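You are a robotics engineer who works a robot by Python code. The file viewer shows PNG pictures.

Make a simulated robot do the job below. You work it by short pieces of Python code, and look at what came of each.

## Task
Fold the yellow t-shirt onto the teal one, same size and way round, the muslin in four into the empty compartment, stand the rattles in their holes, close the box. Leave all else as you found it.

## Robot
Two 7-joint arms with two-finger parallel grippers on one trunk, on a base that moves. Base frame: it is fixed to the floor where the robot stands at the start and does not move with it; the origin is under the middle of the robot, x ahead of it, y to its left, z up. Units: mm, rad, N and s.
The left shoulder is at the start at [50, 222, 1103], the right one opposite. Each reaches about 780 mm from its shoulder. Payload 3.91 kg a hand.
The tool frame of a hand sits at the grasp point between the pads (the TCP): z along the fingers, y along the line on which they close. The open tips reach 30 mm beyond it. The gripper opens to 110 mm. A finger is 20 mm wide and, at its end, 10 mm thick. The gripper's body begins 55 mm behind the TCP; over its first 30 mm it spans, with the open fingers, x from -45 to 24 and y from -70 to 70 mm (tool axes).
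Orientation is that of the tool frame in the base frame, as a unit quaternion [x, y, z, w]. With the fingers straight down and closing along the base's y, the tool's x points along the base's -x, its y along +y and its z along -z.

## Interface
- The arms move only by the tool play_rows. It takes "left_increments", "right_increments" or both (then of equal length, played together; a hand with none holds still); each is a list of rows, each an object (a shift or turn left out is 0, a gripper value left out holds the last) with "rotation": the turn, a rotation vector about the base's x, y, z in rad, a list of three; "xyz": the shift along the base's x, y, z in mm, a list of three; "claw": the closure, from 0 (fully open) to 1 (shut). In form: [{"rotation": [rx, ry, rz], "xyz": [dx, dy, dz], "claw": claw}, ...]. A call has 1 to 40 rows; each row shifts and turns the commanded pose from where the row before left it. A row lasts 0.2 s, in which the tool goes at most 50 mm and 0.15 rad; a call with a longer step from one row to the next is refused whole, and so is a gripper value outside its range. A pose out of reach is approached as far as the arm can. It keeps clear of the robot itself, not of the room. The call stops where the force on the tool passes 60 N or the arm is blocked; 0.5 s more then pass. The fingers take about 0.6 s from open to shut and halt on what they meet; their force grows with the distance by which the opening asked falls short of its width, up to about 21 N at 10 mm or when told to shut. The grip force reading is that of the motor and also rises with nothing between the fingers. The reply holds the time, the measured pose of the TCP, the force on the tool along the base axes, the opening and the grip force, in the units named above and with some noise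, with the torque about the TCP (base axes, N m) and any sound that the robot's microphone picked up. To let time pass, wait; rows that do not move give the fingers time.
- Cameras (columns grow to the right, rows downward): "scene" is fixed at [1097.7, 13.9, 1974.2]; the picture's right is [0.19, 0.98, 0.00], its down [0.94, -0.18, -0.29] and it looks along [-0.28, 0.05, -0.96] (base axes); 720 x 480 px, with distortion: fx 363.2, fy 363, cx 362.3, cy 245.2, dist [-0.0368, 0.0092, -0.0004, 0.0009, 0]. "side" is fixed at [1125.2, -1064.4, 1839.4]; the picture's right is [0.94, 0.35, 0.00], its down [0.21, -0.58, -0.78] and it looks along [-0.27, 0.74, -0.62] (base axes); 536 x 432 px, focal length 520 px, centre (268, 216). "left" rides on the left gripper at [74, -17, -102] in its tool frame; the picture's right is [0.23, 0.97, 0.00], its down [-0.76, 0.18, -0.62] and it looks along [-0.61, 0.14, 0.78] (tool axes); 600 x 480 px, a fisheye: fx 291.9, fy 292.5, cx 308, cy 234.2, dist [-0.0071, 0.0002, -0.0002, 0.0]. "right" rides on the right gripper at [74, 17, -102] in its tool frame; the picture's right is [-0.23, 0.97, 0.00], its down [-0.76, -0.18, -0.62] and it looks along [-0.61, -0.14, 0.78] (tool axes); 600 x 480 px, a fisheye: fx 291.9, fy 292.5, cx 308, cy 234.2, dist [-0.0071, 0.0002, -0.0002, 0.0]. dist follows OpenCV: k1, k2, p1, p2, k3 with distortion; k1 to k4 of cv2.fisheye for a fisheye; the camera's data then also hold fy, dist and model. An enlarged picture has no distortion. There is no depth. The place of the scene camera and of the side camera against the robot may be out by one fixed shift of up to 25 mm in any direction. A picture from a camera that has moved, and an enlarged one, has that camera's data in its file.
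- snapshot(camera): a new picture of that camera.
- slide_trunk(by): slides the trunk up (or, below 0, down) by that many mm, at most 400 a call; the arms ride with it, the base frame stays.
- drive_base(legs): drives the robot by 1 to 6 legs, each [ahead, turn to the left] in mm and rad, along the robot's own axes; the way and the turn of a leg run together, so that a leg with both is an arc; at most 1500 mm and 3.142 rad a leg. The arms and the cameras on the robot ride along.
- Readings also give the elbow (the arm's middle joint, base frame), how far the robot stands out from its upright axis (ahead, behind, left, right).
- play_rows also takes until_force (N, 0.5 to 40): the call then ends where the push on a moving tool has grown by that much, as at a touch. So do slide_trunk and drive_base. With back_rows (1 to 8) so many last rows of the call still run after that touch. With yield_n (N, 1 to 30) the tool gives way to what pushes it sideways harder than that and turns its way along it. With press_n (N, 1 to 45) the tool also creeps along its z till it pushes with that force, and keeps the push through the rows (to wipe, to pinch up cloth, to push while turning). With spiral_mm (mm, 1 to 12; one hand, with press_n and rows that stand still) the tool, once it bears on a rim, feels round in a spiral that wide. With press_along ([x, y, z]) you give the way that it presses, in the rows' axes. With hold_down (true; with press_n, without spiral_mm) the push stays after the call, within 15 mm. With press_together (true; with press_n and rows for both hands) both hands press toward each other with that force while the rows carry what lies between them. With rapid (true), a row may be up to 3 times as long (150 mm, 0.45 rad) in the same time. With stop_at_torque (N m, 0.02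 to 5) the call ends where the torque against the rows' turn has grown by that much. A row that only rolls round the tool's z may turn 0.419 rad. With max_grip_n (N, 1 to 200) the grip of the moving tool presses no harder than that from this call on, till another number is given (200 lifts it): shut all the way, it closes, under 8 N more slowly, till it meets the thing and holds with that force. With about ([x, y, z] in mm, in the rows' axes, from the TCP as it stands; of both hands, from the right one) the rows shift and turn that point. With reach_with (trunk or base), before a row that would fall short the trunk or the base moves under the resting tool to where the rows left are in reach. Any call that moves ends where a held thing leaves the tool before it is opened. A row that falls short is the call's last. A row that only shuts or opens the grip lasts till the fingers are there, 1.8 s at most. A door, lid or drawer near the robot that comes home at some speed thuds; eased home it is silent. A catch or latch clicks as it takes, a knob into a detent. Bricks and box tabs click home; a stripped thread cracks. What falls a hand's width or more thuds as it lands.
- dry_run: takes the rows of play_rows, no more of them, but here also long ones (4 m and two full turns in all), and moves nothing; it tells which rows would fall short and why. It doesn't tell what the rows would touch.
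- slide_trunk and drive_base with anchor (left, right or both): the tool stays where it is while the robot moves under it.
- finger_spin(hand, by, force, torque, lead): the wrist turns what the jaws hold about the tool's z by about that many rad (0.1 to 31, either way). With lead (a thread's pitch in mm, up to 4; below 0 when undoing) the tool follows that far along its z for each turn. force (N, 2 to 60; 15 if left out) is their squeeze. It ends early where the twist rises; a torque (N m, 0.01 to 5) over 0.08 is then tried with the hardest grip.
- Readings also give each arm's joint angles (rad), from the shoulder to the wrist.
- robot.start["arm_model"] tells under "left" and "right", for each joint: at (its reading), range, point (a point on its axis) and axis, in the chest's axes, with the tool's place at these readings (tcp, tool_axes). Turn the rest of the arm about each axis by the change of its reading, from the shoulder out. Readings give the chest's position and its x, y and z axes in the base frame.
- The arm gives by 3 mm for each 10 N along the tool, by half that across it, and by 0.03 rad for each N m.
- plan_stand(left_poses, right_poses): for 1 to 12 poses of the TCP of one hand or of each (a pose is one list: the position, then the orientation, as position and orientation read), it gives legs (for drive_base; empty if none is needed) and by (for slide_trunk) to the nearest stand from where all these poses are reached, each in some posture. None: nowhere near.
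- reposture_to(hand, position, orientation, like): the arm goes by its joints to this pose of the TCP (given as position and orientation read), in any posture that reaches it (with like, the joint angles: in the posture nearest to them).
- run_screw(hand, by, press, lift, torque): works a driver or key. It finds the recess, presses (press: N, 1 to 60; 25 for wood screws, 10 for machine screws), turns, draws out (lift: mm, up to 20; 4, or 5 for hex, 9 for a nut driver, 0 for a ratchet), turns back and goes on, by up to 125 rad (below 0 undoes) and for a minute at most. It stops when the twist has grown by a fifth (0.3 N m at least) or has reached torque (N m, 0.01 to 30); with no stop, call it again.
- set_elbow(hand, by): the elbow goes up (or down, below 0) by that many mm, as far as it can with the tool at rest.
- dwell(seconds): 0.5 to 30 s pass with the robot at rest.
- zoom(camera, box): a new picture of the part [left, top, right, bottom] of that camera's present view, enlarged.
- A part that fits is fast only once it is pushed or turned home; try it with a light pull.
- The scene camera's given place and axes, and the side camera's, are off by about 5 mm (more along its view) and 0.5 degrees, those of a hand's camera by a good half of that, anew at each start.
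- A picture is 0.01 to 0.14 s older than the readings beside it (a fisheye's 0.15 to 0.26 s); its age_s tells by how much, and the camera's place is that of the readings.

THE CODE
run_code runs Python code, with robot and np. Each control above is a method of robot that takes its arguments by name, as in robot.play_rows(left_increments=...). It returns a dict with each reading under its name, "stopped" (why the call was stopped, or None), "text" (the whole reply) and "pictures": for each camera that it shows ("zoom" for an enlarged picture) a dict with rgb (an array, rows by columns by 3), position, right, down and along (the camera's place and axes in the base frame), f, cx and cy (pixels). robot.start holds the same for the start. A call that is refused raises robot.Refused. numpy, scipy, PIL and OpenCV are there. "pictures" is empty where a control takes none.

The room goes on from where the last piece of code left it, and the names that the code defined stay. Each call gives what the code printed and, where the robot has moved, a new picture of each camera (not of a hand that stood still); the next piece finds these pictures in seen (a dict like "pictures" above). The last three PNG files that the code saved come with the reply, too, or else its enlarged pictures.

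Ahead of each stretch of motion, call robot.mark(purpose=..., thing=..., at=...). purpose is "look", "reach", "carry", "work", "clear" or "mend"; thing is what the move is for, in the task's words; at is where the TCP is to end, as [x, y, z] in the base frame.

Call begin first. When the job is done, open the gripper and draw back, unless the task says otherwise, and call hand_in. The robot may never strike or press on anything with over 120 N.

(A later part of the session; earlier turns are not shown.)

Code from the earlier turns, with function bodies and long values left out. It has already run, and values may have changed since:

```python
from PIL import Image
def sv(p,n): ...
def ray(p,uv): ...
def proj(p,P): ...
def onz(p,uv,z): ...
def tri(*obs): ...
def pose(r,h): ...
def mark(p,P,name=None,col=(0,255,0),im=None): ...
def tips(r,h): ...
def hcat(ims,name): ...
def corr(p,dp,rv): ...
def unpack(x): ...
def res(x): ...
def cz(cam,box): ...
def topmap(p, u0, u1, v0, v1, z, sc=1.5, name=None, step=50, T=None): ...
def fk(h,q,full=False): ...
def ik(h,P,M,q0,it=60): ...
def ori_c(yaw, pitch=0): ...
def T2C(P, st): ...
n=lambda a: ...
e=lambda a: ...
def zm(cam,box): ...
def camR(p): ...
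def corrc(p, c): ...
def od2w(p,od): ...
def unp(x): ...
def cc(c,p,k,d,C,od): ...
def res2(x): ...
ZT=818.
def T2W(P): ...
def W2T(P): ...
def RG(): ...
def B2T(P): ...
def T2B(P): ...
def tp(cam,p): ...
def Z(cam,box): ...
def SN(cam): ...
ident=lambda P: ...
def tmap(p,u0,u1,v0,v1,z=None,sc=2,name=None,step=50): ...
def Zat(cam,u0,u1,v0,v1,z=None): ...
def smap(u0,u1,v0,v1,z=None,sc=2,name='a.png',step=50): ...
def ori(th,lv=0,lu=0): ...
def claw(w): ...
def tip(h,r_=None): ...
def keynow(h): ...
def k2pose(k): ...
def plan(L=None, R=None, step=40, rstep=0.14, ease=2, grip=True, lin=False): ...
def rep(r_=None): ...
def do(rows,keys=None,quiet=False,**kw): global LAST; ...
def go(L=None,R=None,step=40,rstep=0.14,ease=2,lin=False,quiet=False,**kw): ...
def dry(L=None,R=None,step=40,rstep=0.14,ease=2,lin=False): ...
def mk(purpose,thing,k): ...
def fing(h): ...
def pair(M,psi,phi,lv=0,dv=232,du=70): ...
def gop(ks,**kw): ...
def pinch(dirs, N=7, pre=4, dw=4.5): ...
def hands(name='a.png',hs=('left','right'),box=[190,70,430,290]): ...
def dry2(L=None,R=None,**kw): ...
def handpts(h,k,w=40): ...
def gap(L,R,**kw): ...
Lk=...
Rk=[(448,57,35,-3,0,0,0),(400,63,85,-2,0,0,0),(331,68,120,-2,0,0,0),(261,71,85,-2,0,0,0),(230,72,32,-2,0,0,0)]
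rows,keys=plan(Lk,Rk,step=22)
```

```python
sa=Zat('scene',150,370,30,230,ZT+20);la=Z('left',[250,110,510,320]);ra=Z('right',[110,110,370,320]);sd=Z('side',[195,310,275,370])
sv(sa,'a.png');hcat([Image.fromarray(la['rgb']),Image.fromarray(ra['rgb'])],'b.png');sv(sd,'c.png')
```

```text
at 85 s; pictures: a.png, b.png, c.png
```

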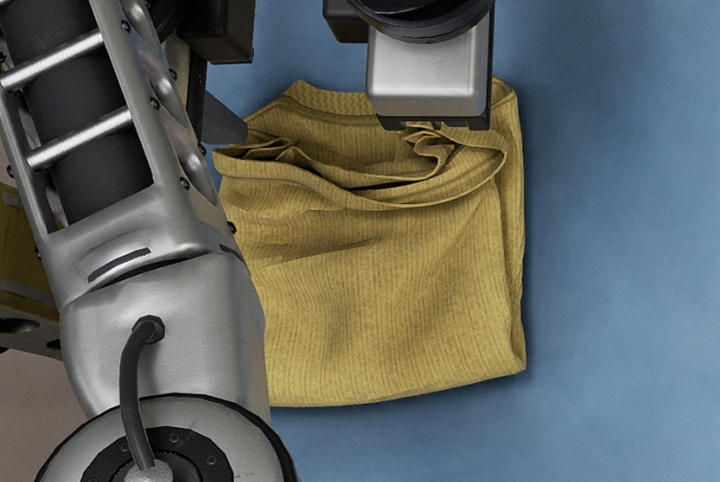

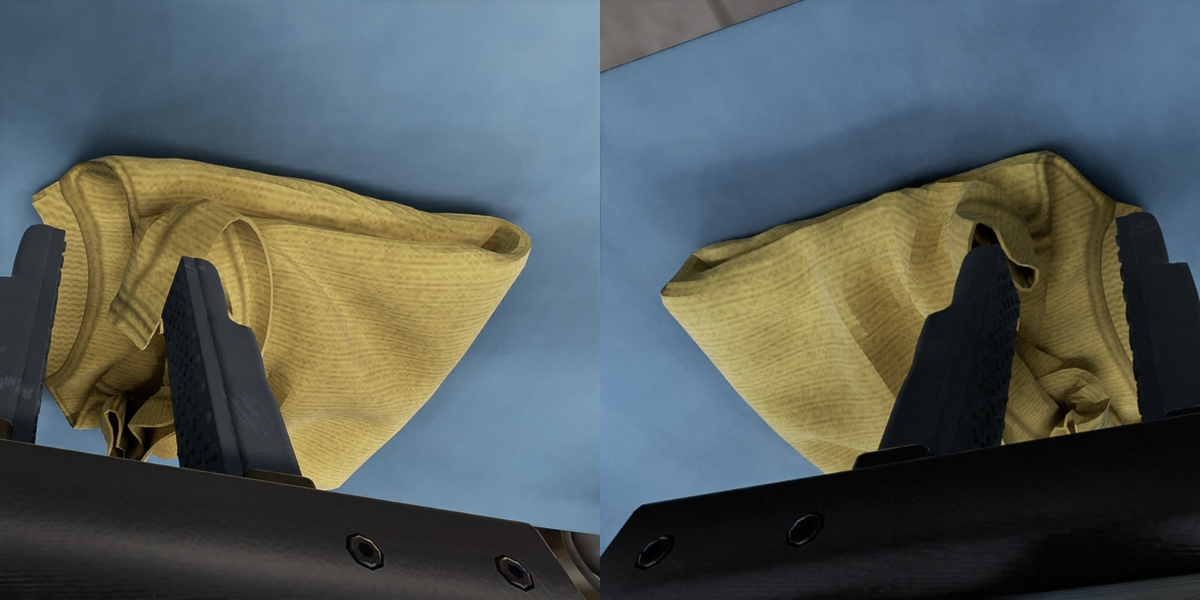

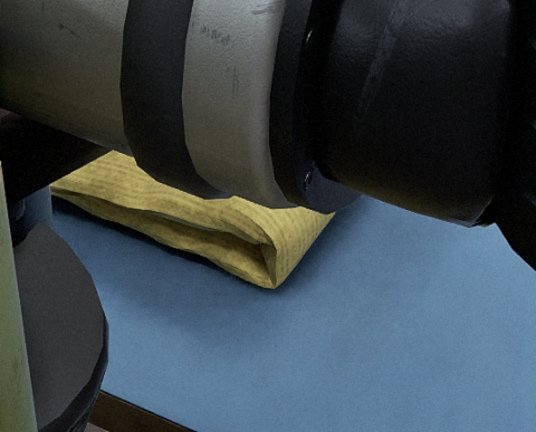

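```python
for k,o in {'hem far corner':[(sa,(505,153)),(la,(236,220))],'hem near corner':[(sa,(214,152)),(ra,(972-600,226))],'far fold corner':[(sa,(526,369)),(la,(530,245))],
 'near fold corner top':[(sd,(275,243)),(ra,(63,297))],'near fold corner bot':[(sd,(274,288)),(ra,(95,254))],'collar near':[(sa,(301,80)),(la,(48,393))],'sh far':[(sa,(512,82)),(la,(80,163))]}.items():
    P,er=tri(*o);print(k,P-[0,0,ZT],er)
print(onz(la,(33,200),ZT+5),onz(ra,(445,152),ZT+8))
```

```text
hem far corner [226.62 201.27  33.9 ] [0.2, 0.2]
hem near corner [217.81  60.89  41.75] [0.3, 0.3]
far fold corner [332.74 205.72  18.24] [2.0, 2.0]
near fold corner top [334.98  60.65  27.79] [2.1, 2.1]
near fold corner bot [334.53  57.82   4.37] [1.1, 1.1]
collar near [179.41  98.39  28.13] [1.1, 1.1]
sh far [179.13 196.7    7.18] [1.4, 1.4]
[164.2  177.05 823.  ] [195.96  56.32 826.  ]
at 85 s; pictures: none, as the robot has not moved
```

```python
Lk=[(150,250,100,178,-4,0,34),(110,300,130,178,0,0,40),(105,310,130,178,0,0,40)]
Rk=[(250,90,70,-60,0,0,32),(325,122,62,-150,0,-4,36),(336,127,38,-180,0,-6,36)]
g=gap(Lk,Rk,step=35);print(g)
dry2(None,Rk+[(336,127,7,-180,0,-6),(330,130,110,-180,0,0),(400,170,260,-160,0,0),(675,240,270,-90,0,0),(675,240,190,-90,0,0),(675,80,35,-90,22,0)],step=60,rstep=0.25,ease=0)
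if min(g)>20:
    mk('reach','yellow t-shirt',(336,127,7))
    go(L=Lk,R=Rk,step=35)
    smap(100,600,-20,380,z=ZT+12,sc=2.4)
    sv(Z('right',[170,40,500,300]),'b.png')
```

```text
[39, 37, 37, 37, 37, 38, 46, 61, 71, 77, 81, 90, 79, 70, 69, 77, 90, 99, 110, 123, 139, 156, 173, 174, 174]
29 rows: every row is in reach
t 90.0 stopped None
  left [106.1 310.  129.3 178.    0.2   0.2  39.2] F [ 2.1 -1.7  1.1] gf 0.0 q [1.358, 0.761, -1.47, 1.625, -1.728, 1.527, 0.785]
  right [ 336.1  126.1   37.9 -180.3   -0.3   -6.1   36. ] F [-0.3  1.3  0.9] gf 0.0 q [0.965, 0.429, -1.541, 2.061, -2.166, 1.522, 1.648]
  > left joints allow a turn about the tool's z of: [3.665, -2.269]
  > right joints allow a turn about the tool's z of: [1.92, -5.061]
at 90 s; pictures: scene, right, left, side, a.png, b.png
```

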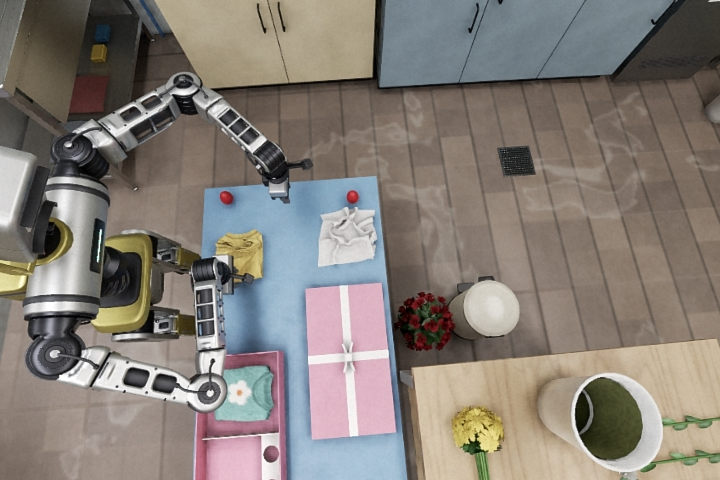

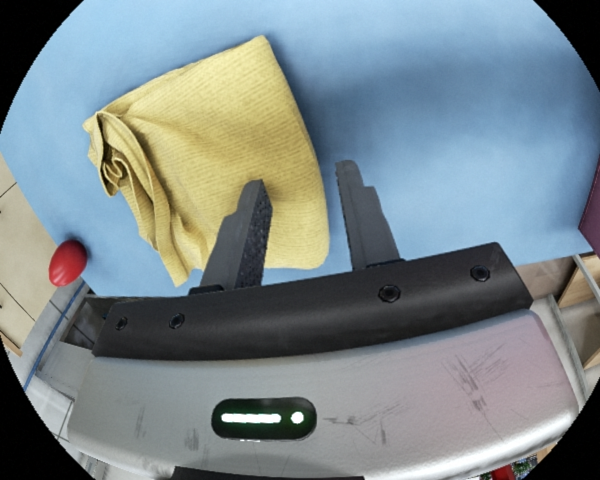

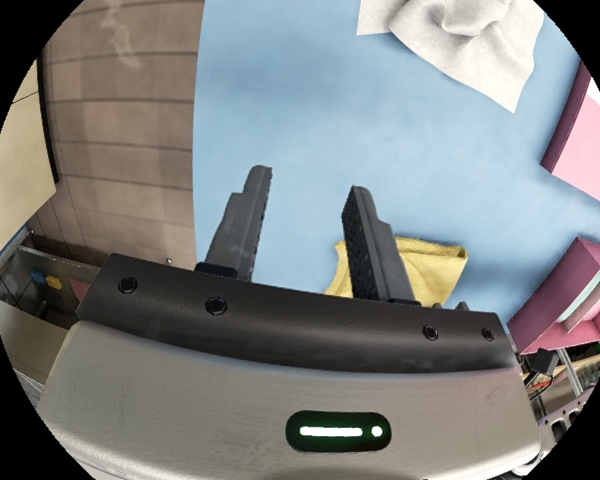

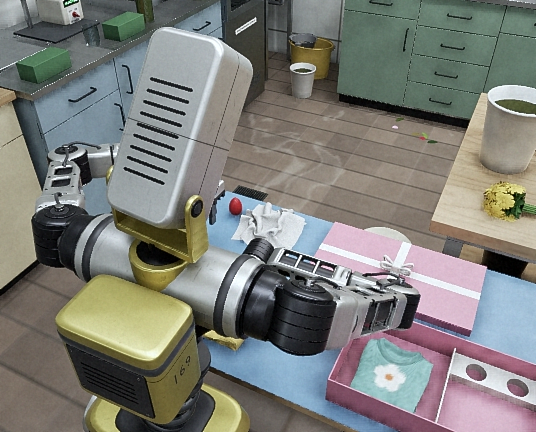

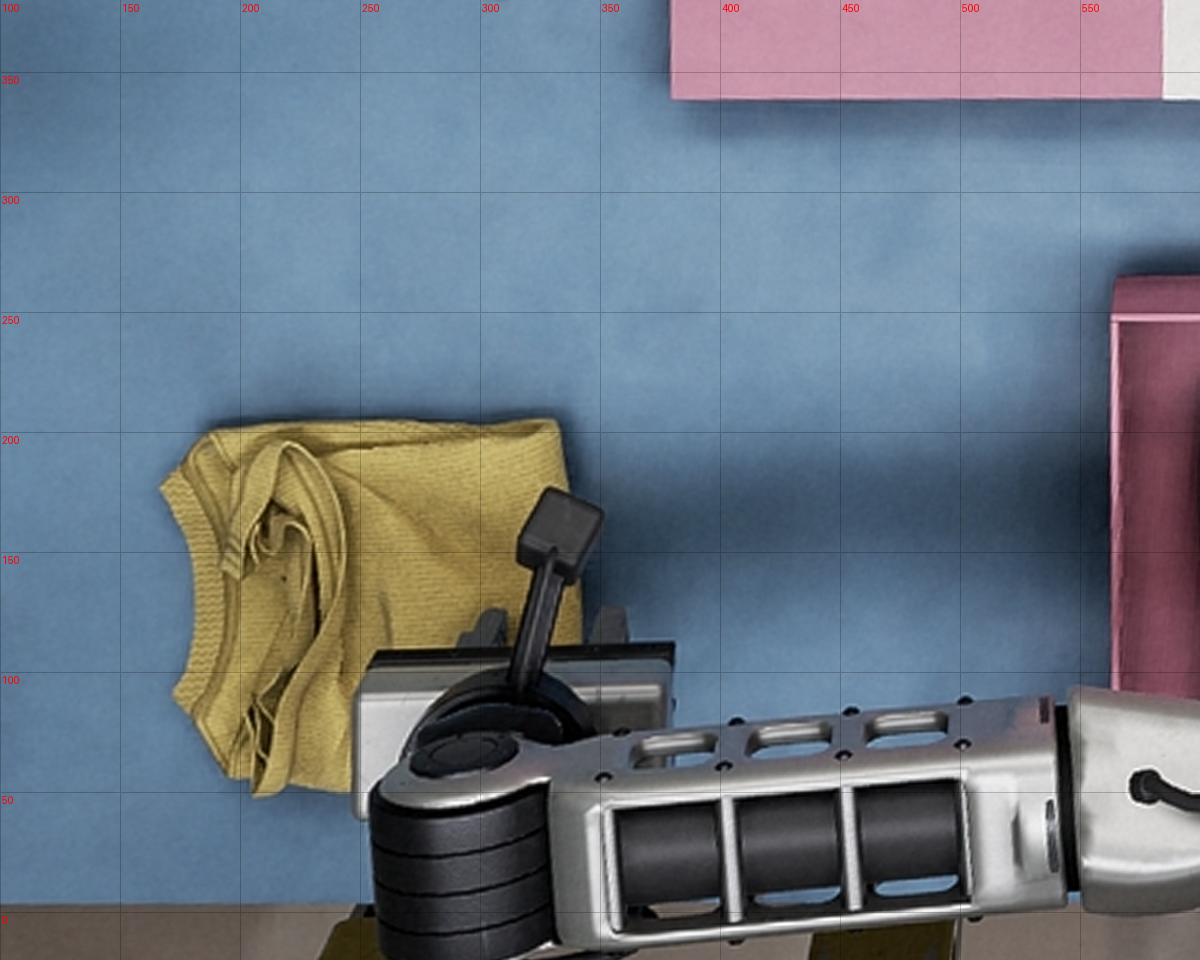

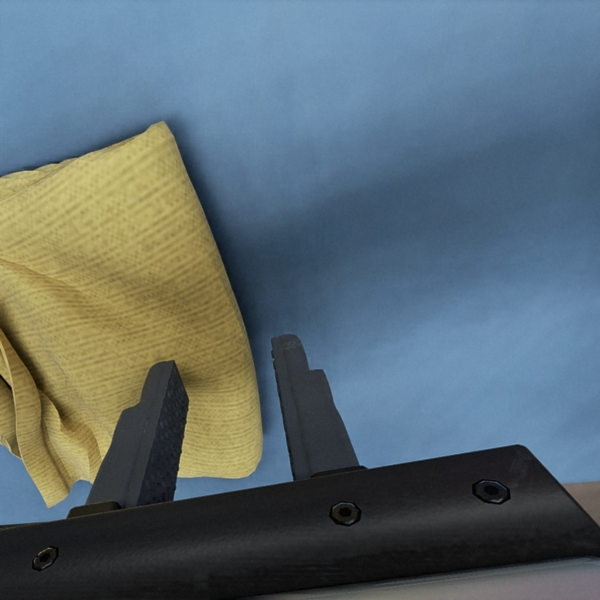

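```python
go(R=[(337,127,14,-180,0,-6)],step=10,ease=1,quiet=True)
do({'right_increments':[{} for _ in range(5)]},press_n=7)
sv(Z('right',[170,40,450,280]),'b.png')
```

```text
t 92.3 stopped None
  left [106.  309.8 129.3 178.    0.2   0.2  39.2] F [ 2.1 -1.7  0.9] gf 0.1 q [1.358, 0.761, -1.47, 1.627, -1.728, 1.527, 0.787]
  right [ 335.5  127.6    7.2 -180.1    0.3   -6.3   36. ] F [1.6 0.6 5.7] gf 0.0 q [0.918, 0.428, -1.581, 2.0, -2.239, 1.454, 1.616]
  > right joints allow a turn about the tool's z of: [1.92, -5.236]
at 92 s; pictures: scene, right, side, b.png
```

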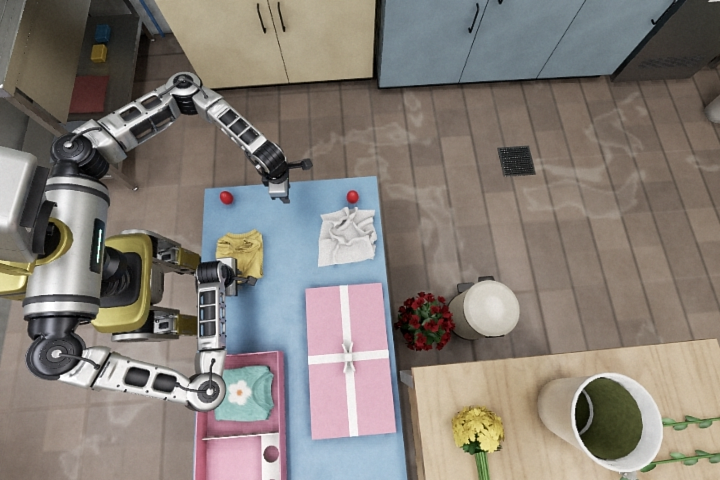

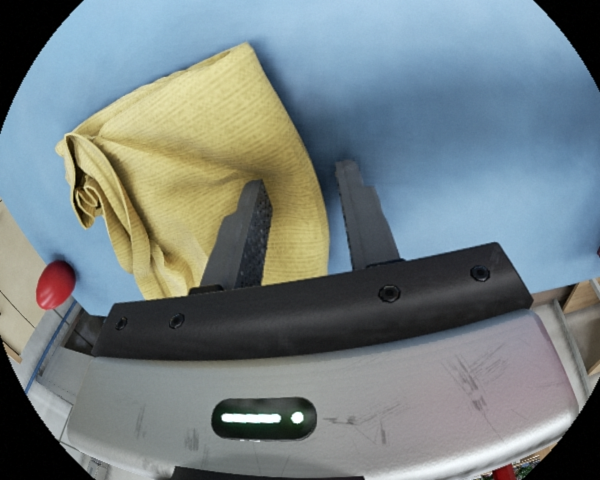

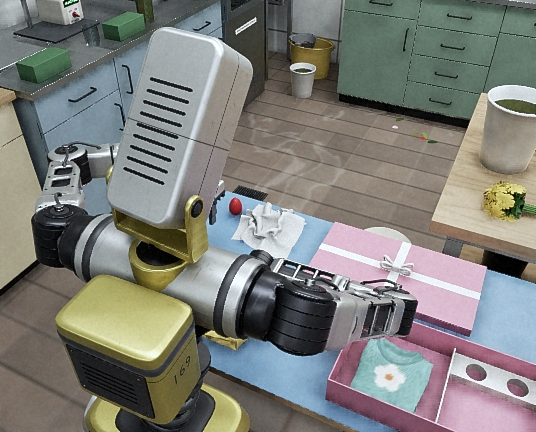

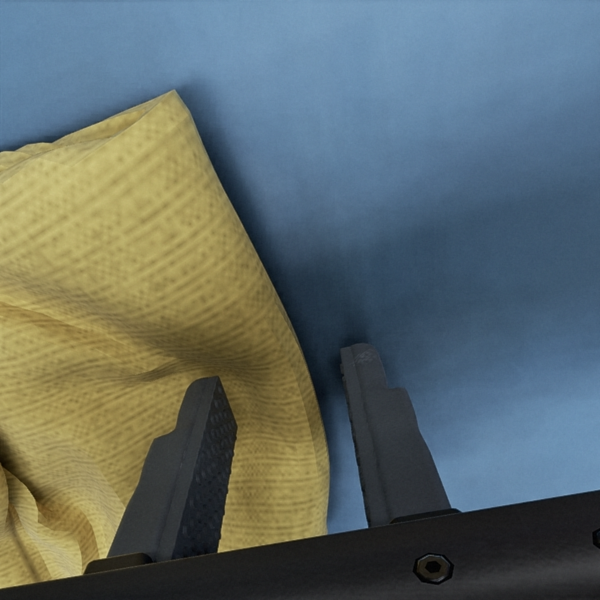

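```python
w=36;n_=8;s=RG().inv().apply([-1,0,0.1])*(w-5)/2/n_
do({'right_increments':[{'xyz':s.tolist(),'claw':claw(w*(1-(i+1)/n_))} for i in range(n_)]+[{'claw':1.0}]*2},press_n=7)
b1=Z('right',[170,40,450,280])
def goc(L=None,R=None,step=25,rstep=0.14,ease=2,lin=False,**kw):
    rows,keys=plan(L,R,step,rstep,ease,lin=lin)
    for h in rows:
        for row in rows[h]:row['claw']=1.0
    return do(rows,keys,**kw)
mk('carry','yellow t-shirt',(675,75,40,-90))
goc(R=[(314,128,40,-180,0,-3),(298,129,85,-180,0,0)],step=18)
b2=Z('right',[130,40,450,320]);hcat([Image.fromarray(b1['rgb']),Image.fromarray(b2['rgb'])],'b.png')
```

```text
t 94.6 stopped None
  left [106.2 309.7 129.5 178.    0.3   0.2  39.2] F [ 2.  -1.7  0.8] gf 0.1 q [1.358, 0.761, -1.47, 1.627, -1.728, 1.527, 0.787]
  right [ 320.5  128.1    8.1 -179.8    0.4   -5.7    7.2] F [2.5 0.7 7.2] gf 3.3 q [0.922, 0.368, -1.581, 1.96, -2.238, 1.477, 1.628]
  > right joints allow a turn about the tool's z of: [1.92, -5.236]
t 96.4 stopped None
  left [106.  309.9 129.3 178.    0.2   0.2  39.2] F [ 0.4  0.6 -0.6] gf 0.1 q [1.358, 0.761, -1.47, 1.627, -1.728, 1.527, 0.787]
  right [ 297.4  128.3   82.7 -180.2   -0.3   -0.3    6.5] F [-0.7  1.1 -0.2] gf 2.2 q [1.049, 0.208, -1.478, 1.963, -2.049, 1.73, 1.731]
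  > right joints allow a turn about the tool's z of: [1.396, -4.887]
at 97 s; pictures: scene, right, side, b.png
```

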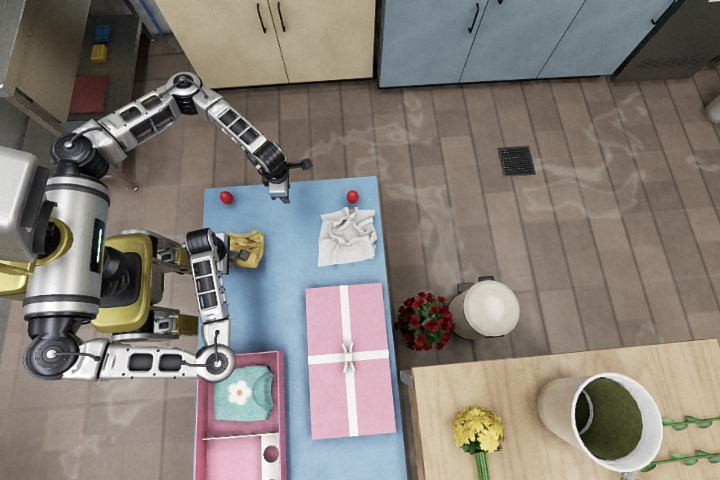

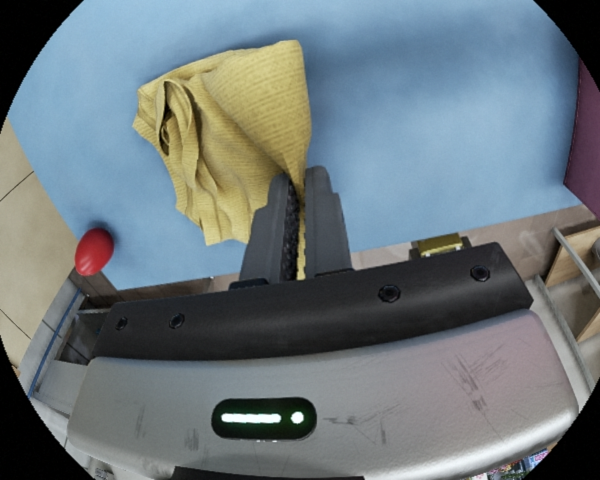

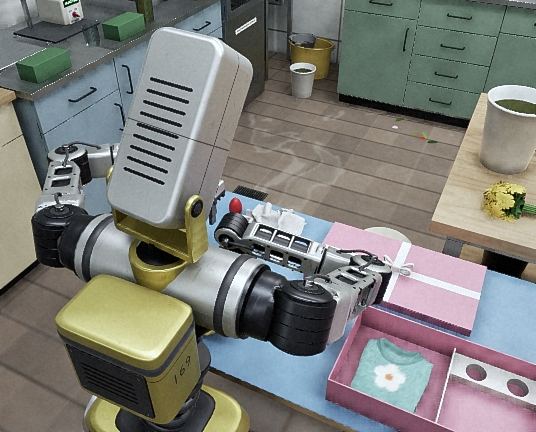

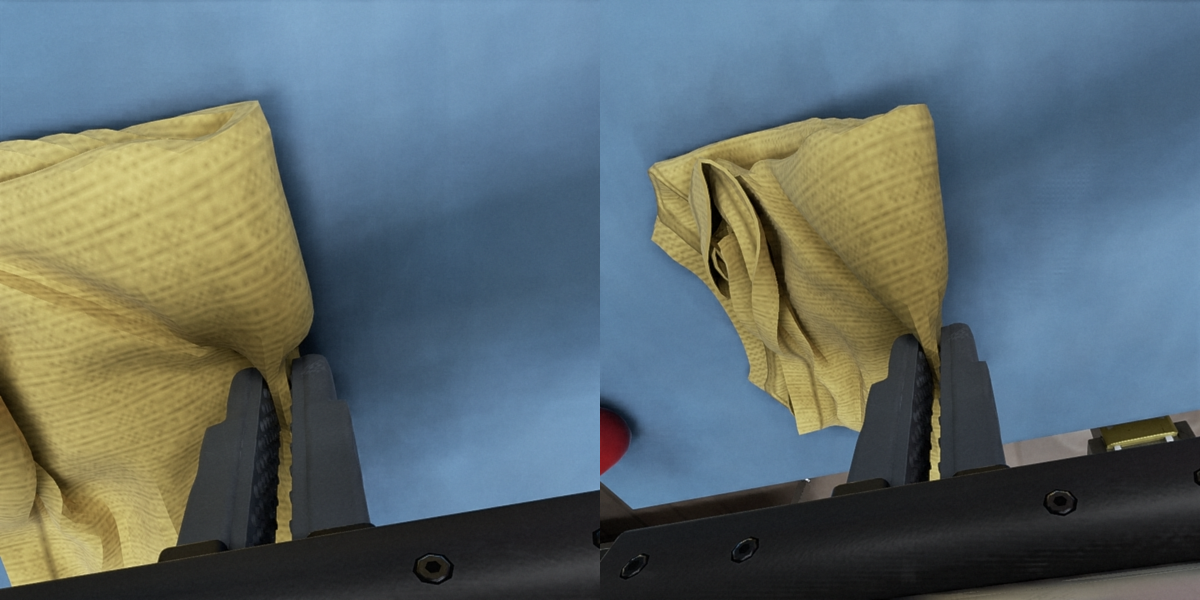

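```python
goc(R=[(295,135,170,-178,0,0),(380,175,250,-155,0,0),(560,225,275,-108,0,0),(674,235,265,-90,0,0)],step=32)
b1=Z('right',[130,0,450,320]);sv(b1,'b.png')
sa=Zat('scene',530,830,60,330,ZT+150);sv(sa,'a.png')
```

```text
t 101.0 stopped None
  left [106.  309.9 129.2 178.    0.2   0.2  39.2] F [ 0.4  0.9 -0.4] gf 0.0 q [1.356, 0.761, -1.463, 1.627, -1.73, 1.532, 0.785]
  right [674.6 234.6 265.1 -89.8   0.5   0.2   4. ] F [ 1.1  1.1 -0.4] gf 20.3 q [1.545, 1.318, -1.281, 1.937, -1.487, 1.817, -0.909]
  > right joints allow a turn about the tool's z of: [3.84, -2.094]
at 102 s; pictures: scene, right, side, b.png, a.png
```

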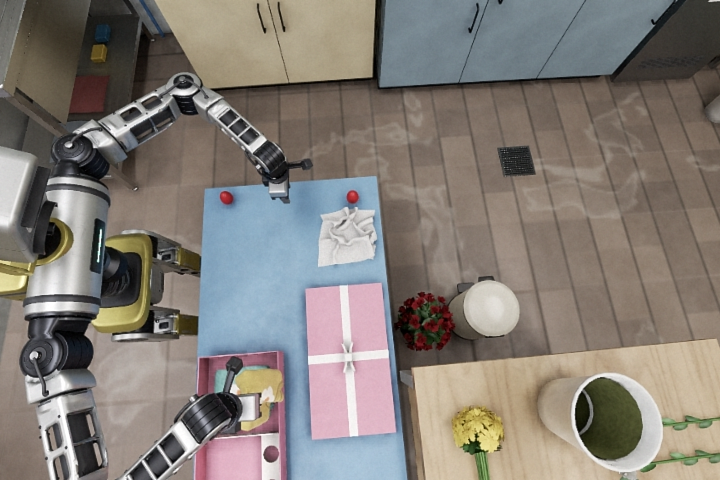

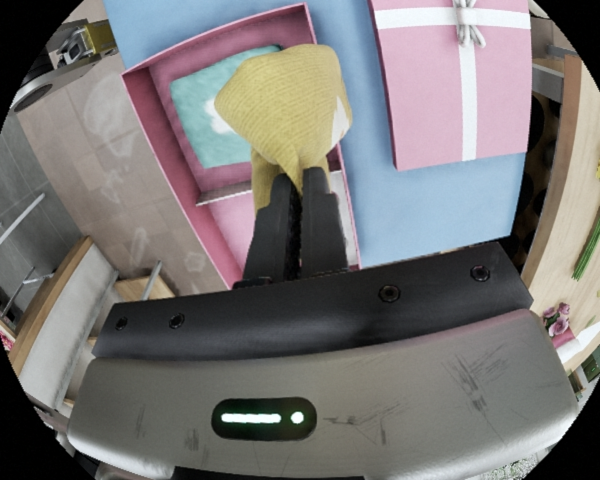

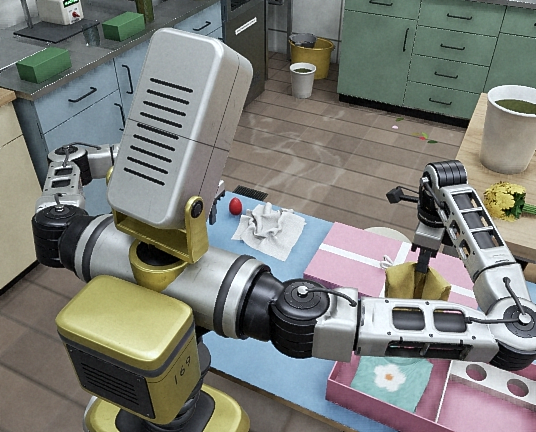

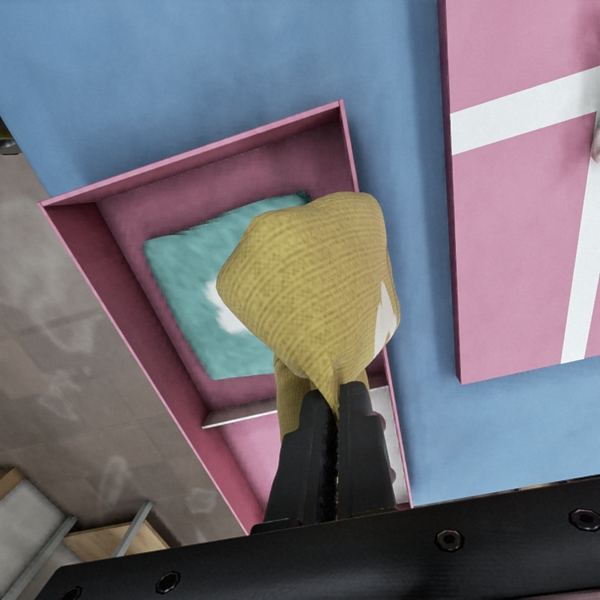

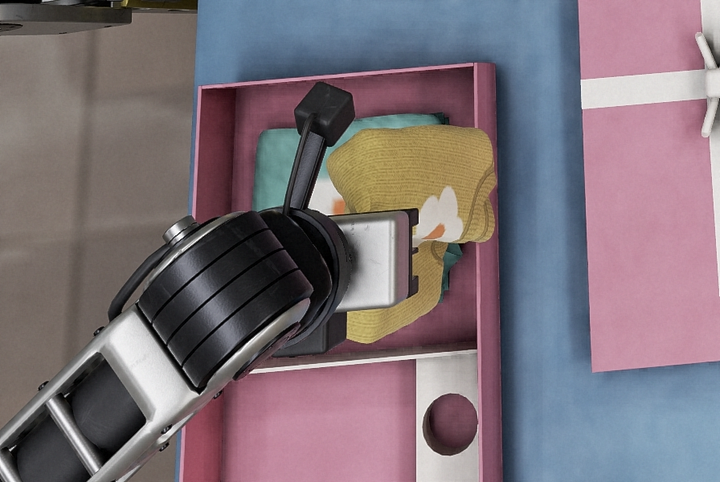

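```python
sa=Z('scene',[225,355,305,445]);sv(sa,'a.png')
sd=Z('side',[370,235,470,315]);sv(sd,'b.png')
ra=Z('right',[190,20,380,240]);sv(ra,'c.png')
```

```text
at 103 s; pictures: a.png, b.png, c.png
```

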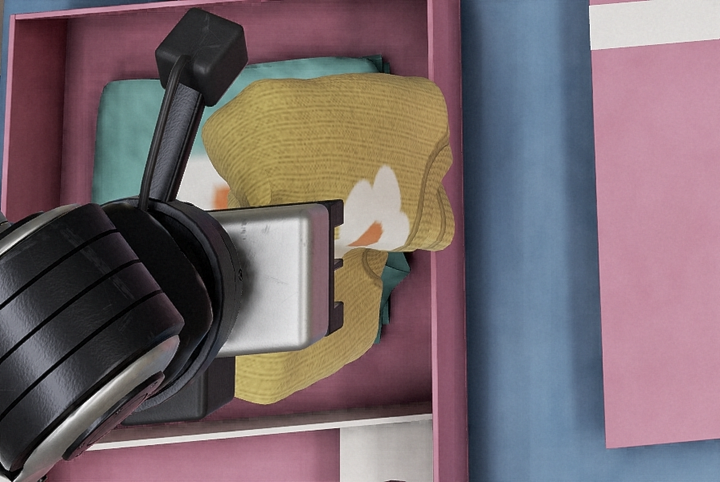

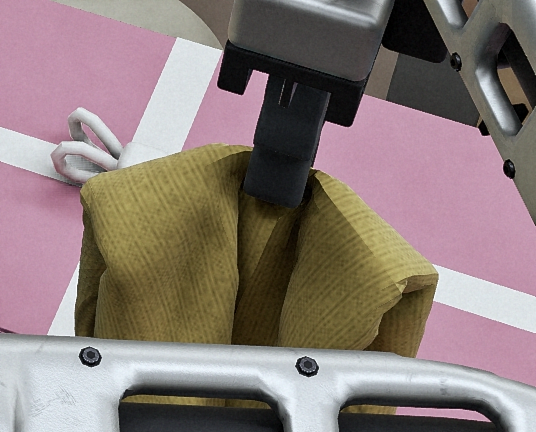

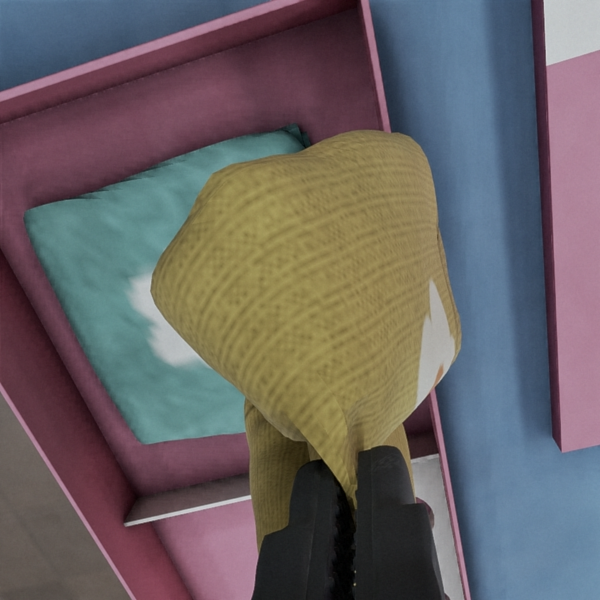

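```python
goc(R=[(674,285,245,-90,0,0),(674,298,205,-90,0,0),(674,245,180,-90,3,0),(674,160,128,-90,10,0),(674,118,92,-90,14,0)],step=22)
sa=Z('scene',[200,345,310,445]);sv(sa,'a.png')
ra=Z('right',[170,0,500,300]);sv(ra,'c.png')
```

```text
t 106.6 stopped None
  left [106.  309.9 129.2 178.    0.2   0.2  39.2] F [0.2 0.  0.1] gf 0.0 q [1.353, 0.761, -1.464, 1.627, -1.731, 1.531, 0.785]
  right [673.3 118.6  92.  -89.9  13.7  -0.3   4. ] F [ 0.9  1.3 -1. ] gf 20.6 q [1.077, 1.78, -1.637, 2.461, -2.154, 0.991, -0.681]
  > right joints allow a turn about the tool's z of: [3.665, -2.269]
at 107 s; pictures: scene, right, side, a.png, c.png
```

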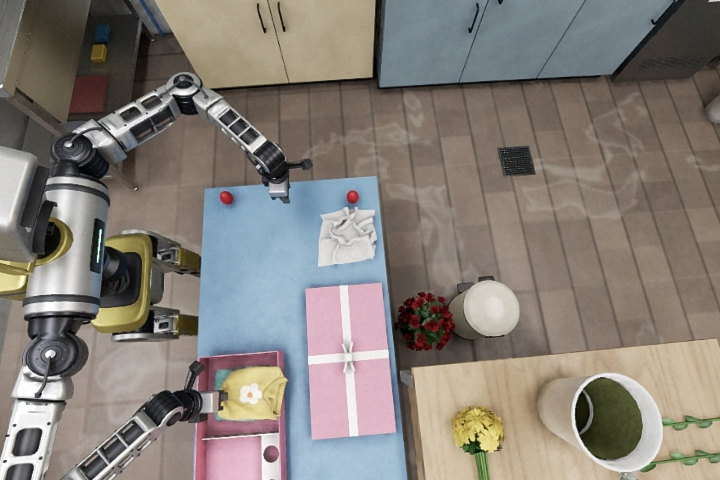

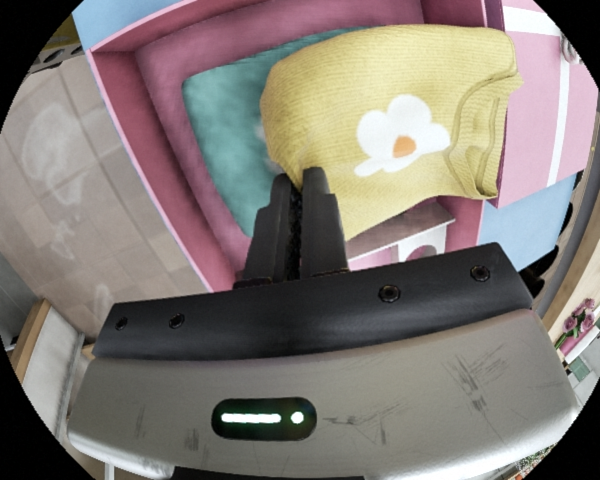

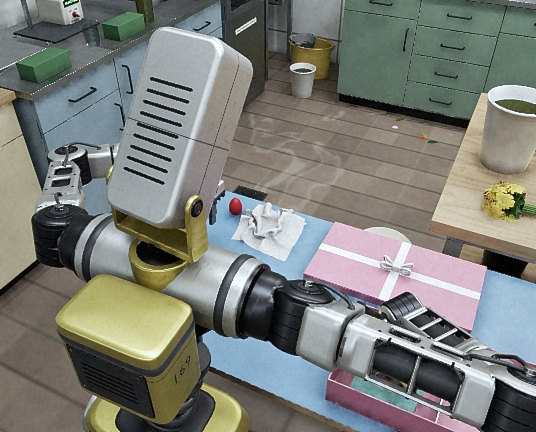

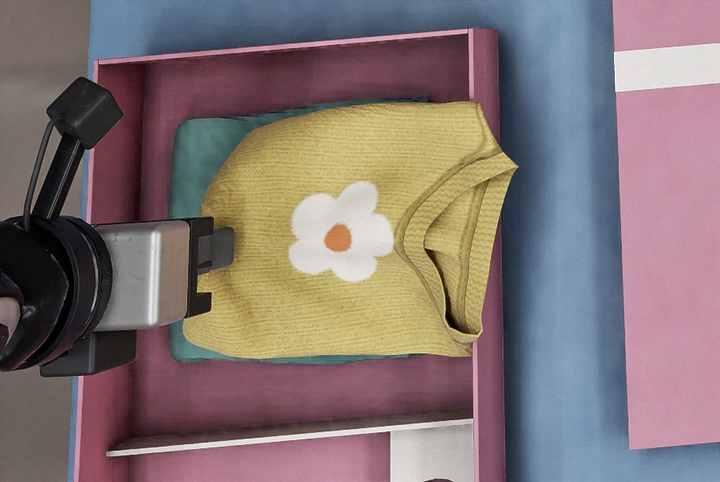

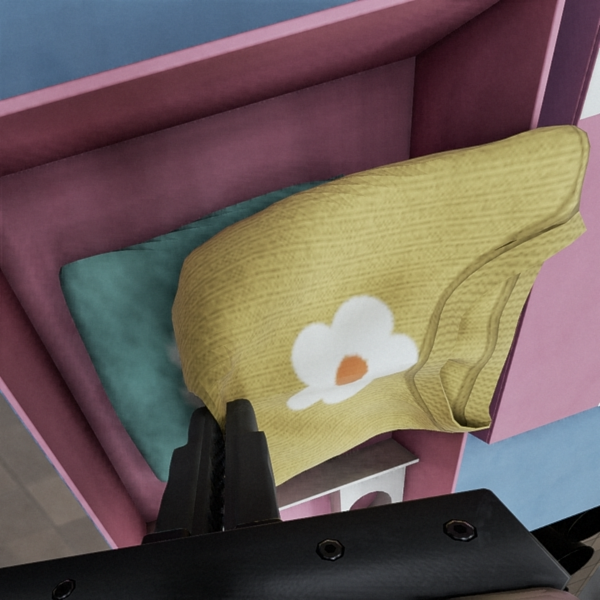

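```python
Rk=[(674,92,70,-90,10,0),(674,76,52,-90,8,0),(674,75,36,-90,8,0)]
dry2(None,Rk,step=15)
goc(R=Rk,step=15)
smap(540,840,10,310,z=ZT+35,sc=3,step=20)
ra=Z('right',[130,0,520,300]);sv(ra,'c.png')
```

```text
7 rows: every row is in reach
t 111.1 stopped None
  left [105.9 309.9 129.2 178.    0.2   0.2  39.2] F [ 0.6  1.9 -0.9] gf 0.1 q [1.354, 0.761, -1.464, 1.627, -1.73, 1.531, 0.785]
  right [674.   74.6  36.4 -90.    8.2   0.3   4. ] F [0.5 1.1 3.7] gf 21.5 q [1.004, 1.723, -1.82, 2.417, -2.335, 0.92, -0.581]
  > right joints allow a turn about the tool's z of: [3.665, -2.443]
at 112 s; pictures: scene, right, side, a.png, c.png
```

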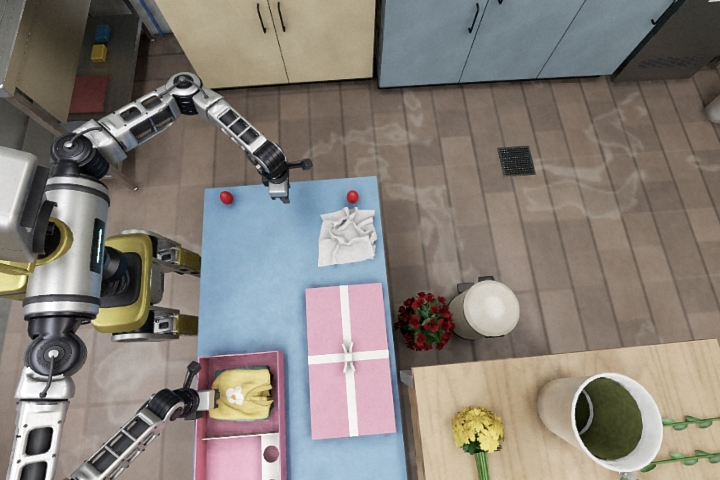

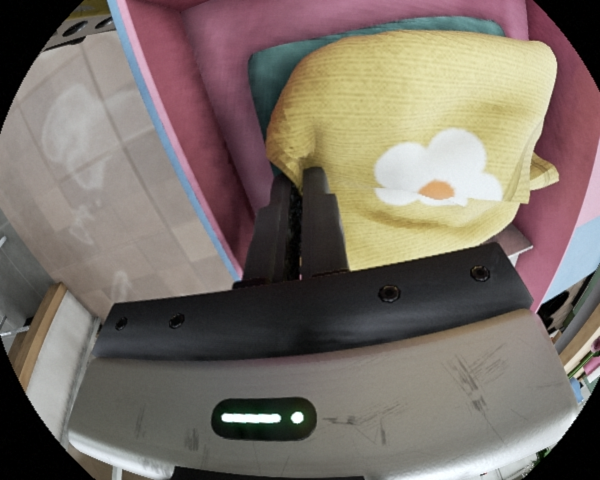

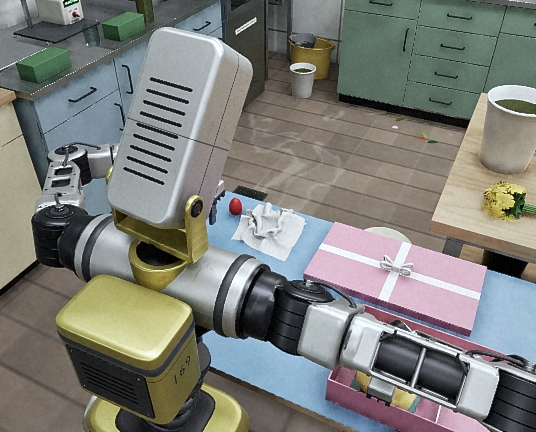

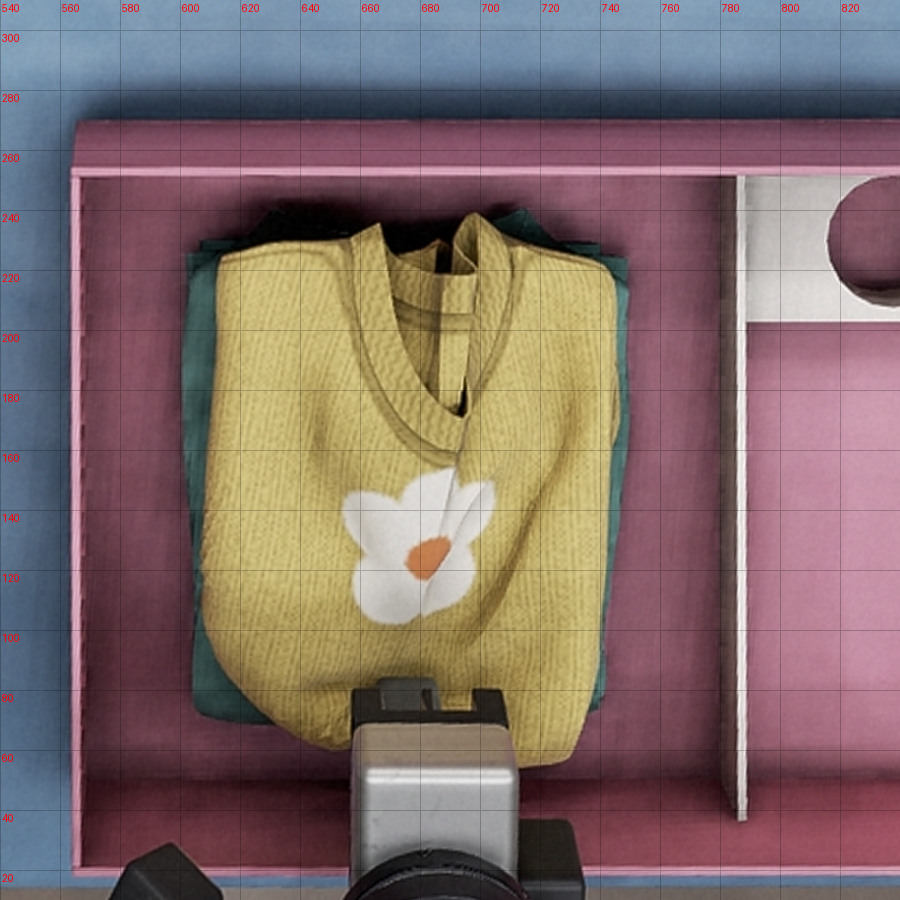

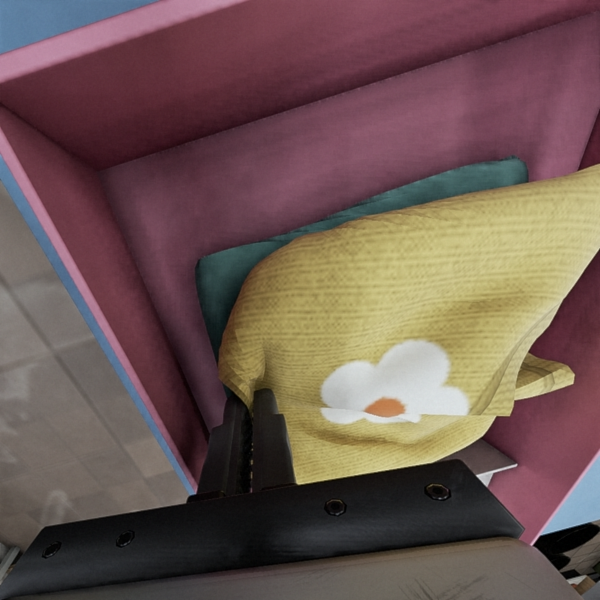

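```python
mk('clear','yellow t-shirt',(680,150,110,-180))
go(R=[(674,80,40,-90,8,0,24)],step=3,ease=0,quiet=True)
go(R=[(674,84,85,-92,4,0,26),(680,130,125,-140,0,0,30),(684,165,115,-180,0,0,34)],step=35)
smap(540,840,10,310,z=ZT+45,sc=3,step=20)
ra=Z('right',[130,0,480,300]);sv(ra,'c.png')
sd=Z('side',[320,300,460,420]);sv(sd,'b.png')
```

```text
t 116.3 stopped None
  left [106.  309.9 129.2 178.    0.2   0.2  39.2] F [ 0.6  2.4 -1.4] gf 0.1 q [1.354, 0.761, -1.464, 1.627, -1.73, 1.531, 0.785]
  right [ 684.1  165.   115.5 -180.1   -0.2    0.2   32.8] F [ 0.4  1.4 -0.5] gf 0.0 q [1.15, 1.539, -1.422, 2.175, -1.74, 1.36, 0.691]
  > right joints allow a turn about the tool's z of: [2.269, -3.665]
at 116 s; pictures: scene, right, side, a.png, c.png, b.png
```

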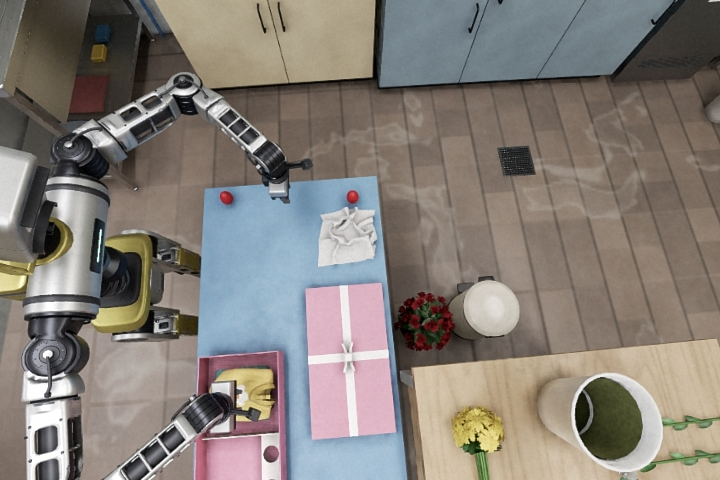

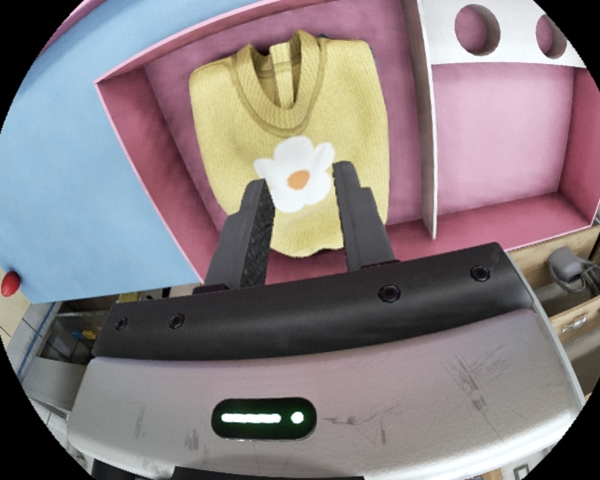

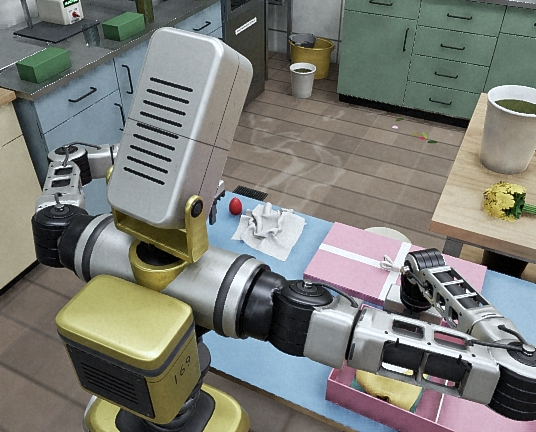

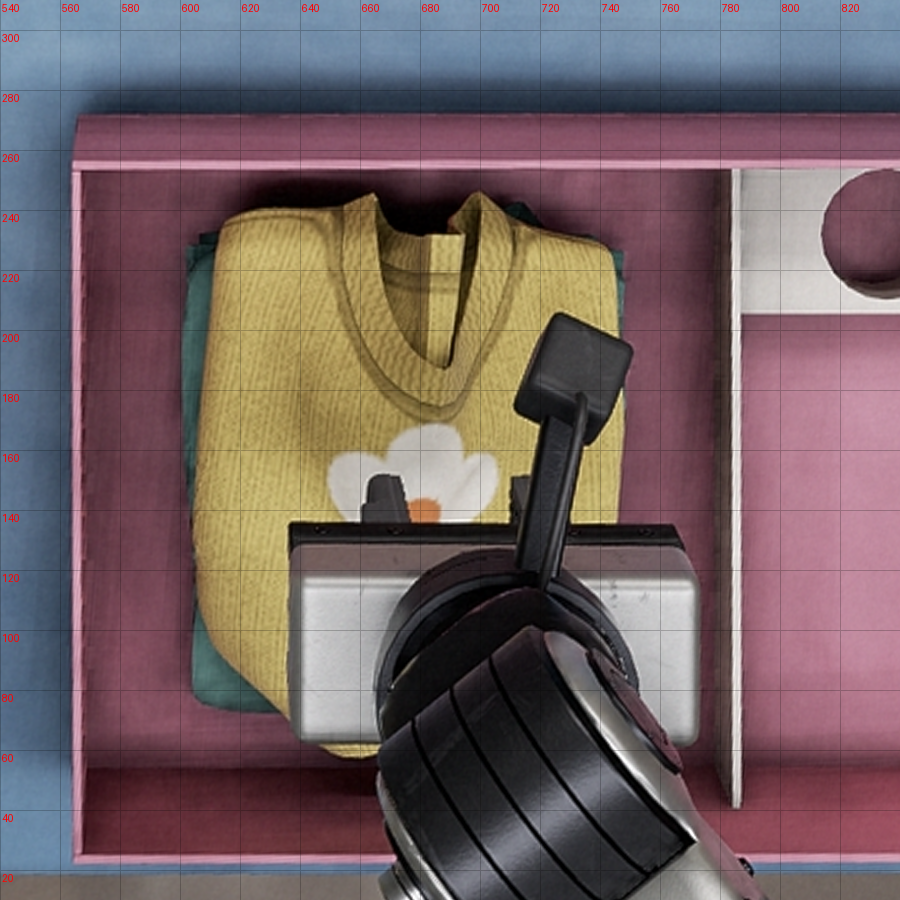

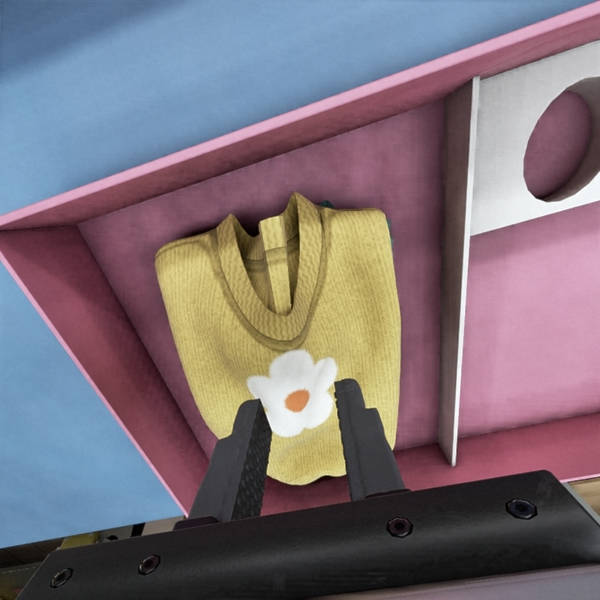

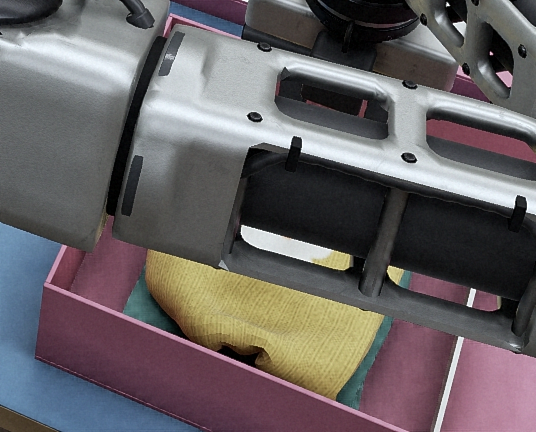

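```python
def unmap(p,u,v,z): return proj(p,[u,v,z])[0]
sc_=Zat('scene',540,840,10,310,ZT+45)
def sm(px,py,u0=540,v1=310,s=3,z=ZT+45): return (sc_,unmap(sc_,u0+px/s,v1-py/s,z))
for k,(a,b) in {'tipL':((373,192),(232,213)),'tipR':((480,191),(295,192)),'V':((443,368),(283,316)),'flower top':((432,424),(296,351)),'shL':((226,218),(157,252)),'shR':((612,250),(384,210)),'back':((445,233),(270,218)),'box far left':((72,163),(0,222))}.items():
    P,er=tri(sm(*a),(ra,b));print(k,P-[0,0,ZT],er)
```

```text
tipL [665.15 244.1   35.62] [0.3, 0.3]
tipR [700.24 244.8   38.85] [0.4, 0.4]
V [683.79 201.16  91.43] [0.8, 0.8]
flower top [682.49 174.06  61.54] [0.5, 0.5]
shL [616.39 236.39  33.99] [1.8, 1.8]
shR [742.87 227.04  45.08] [1.1, 1.1]
back [686.69 237.57  66.09] [0.3, 0.3]
box far left [565.7  262.77  66.51] [2.6, 2.6]
at 116 s; pictures: 169_zoom.png
```

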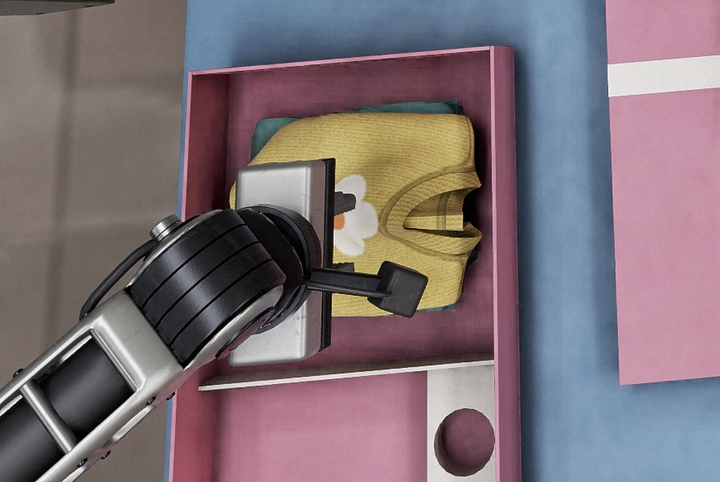

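```python
mk('work','yellow t-shirt',(683,212,36,-180))
go(R=[(683,205,95,-180,0,0,36),(683,212,44,-180,0,0,36)],step=22,quiet=True)
do({'right_increments':[{} for _ in range(5)]},press_n=4)
b1=Z('right',[130,0,480,300])
do({'right_increments':[{'claw':claw(w)} for w in (48,60,72,84)]})
b2=Z('right',[130,0,480,300]);hcat([Image.fromarray(b1['rgb']),Image.fromarray(b2['rgb'])],'b.png')
smap(540,840,10,310,z=ZT+45,sc=3,step=20)
```

```text
t 119.3 stopped None
  left [106.  310.  129.2 178.    0.2   0.2  39.2] F [ 0.5  1.5 -1.6] gf 0.0 q [1.354, 0.761, -1.464, 1.627, -1.73, 1.531, 0.785]
  right [ 683.   212.5   39.8 -179.9    0.3    0.2   36. ] F [-0.2  2.2  0. ] gf 0.1 q [1.134, 1.328, -1.59, 1.909, -1.836, 1.19, 0.668]
  > right joints allow a turn about the tool's z of: [2.269, -3.665]
t 120.7 stopped None
  left [106.  309.9 129.2 178.    0.2   0.2  39.2] F [ 0.4  1.5 -1.5] gf 0.1 q [1.354, 0.761, -1.464, 1.627, -1.73, 1.531, 0.785]
  right [ 683.   212.4   38.8 -179.9    0.3    0.2   83.9] F [-0.4  1.9 -0.2] gf 0.0 q [1.131, 1.328, -1.59, 1.908, -1.836, 1.187, 0.668]
  > right joints allow a turn about the tool's z of: [2.269, -3.665]
at 121 s; pictures: scene, right, side, b.png, a.png
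```

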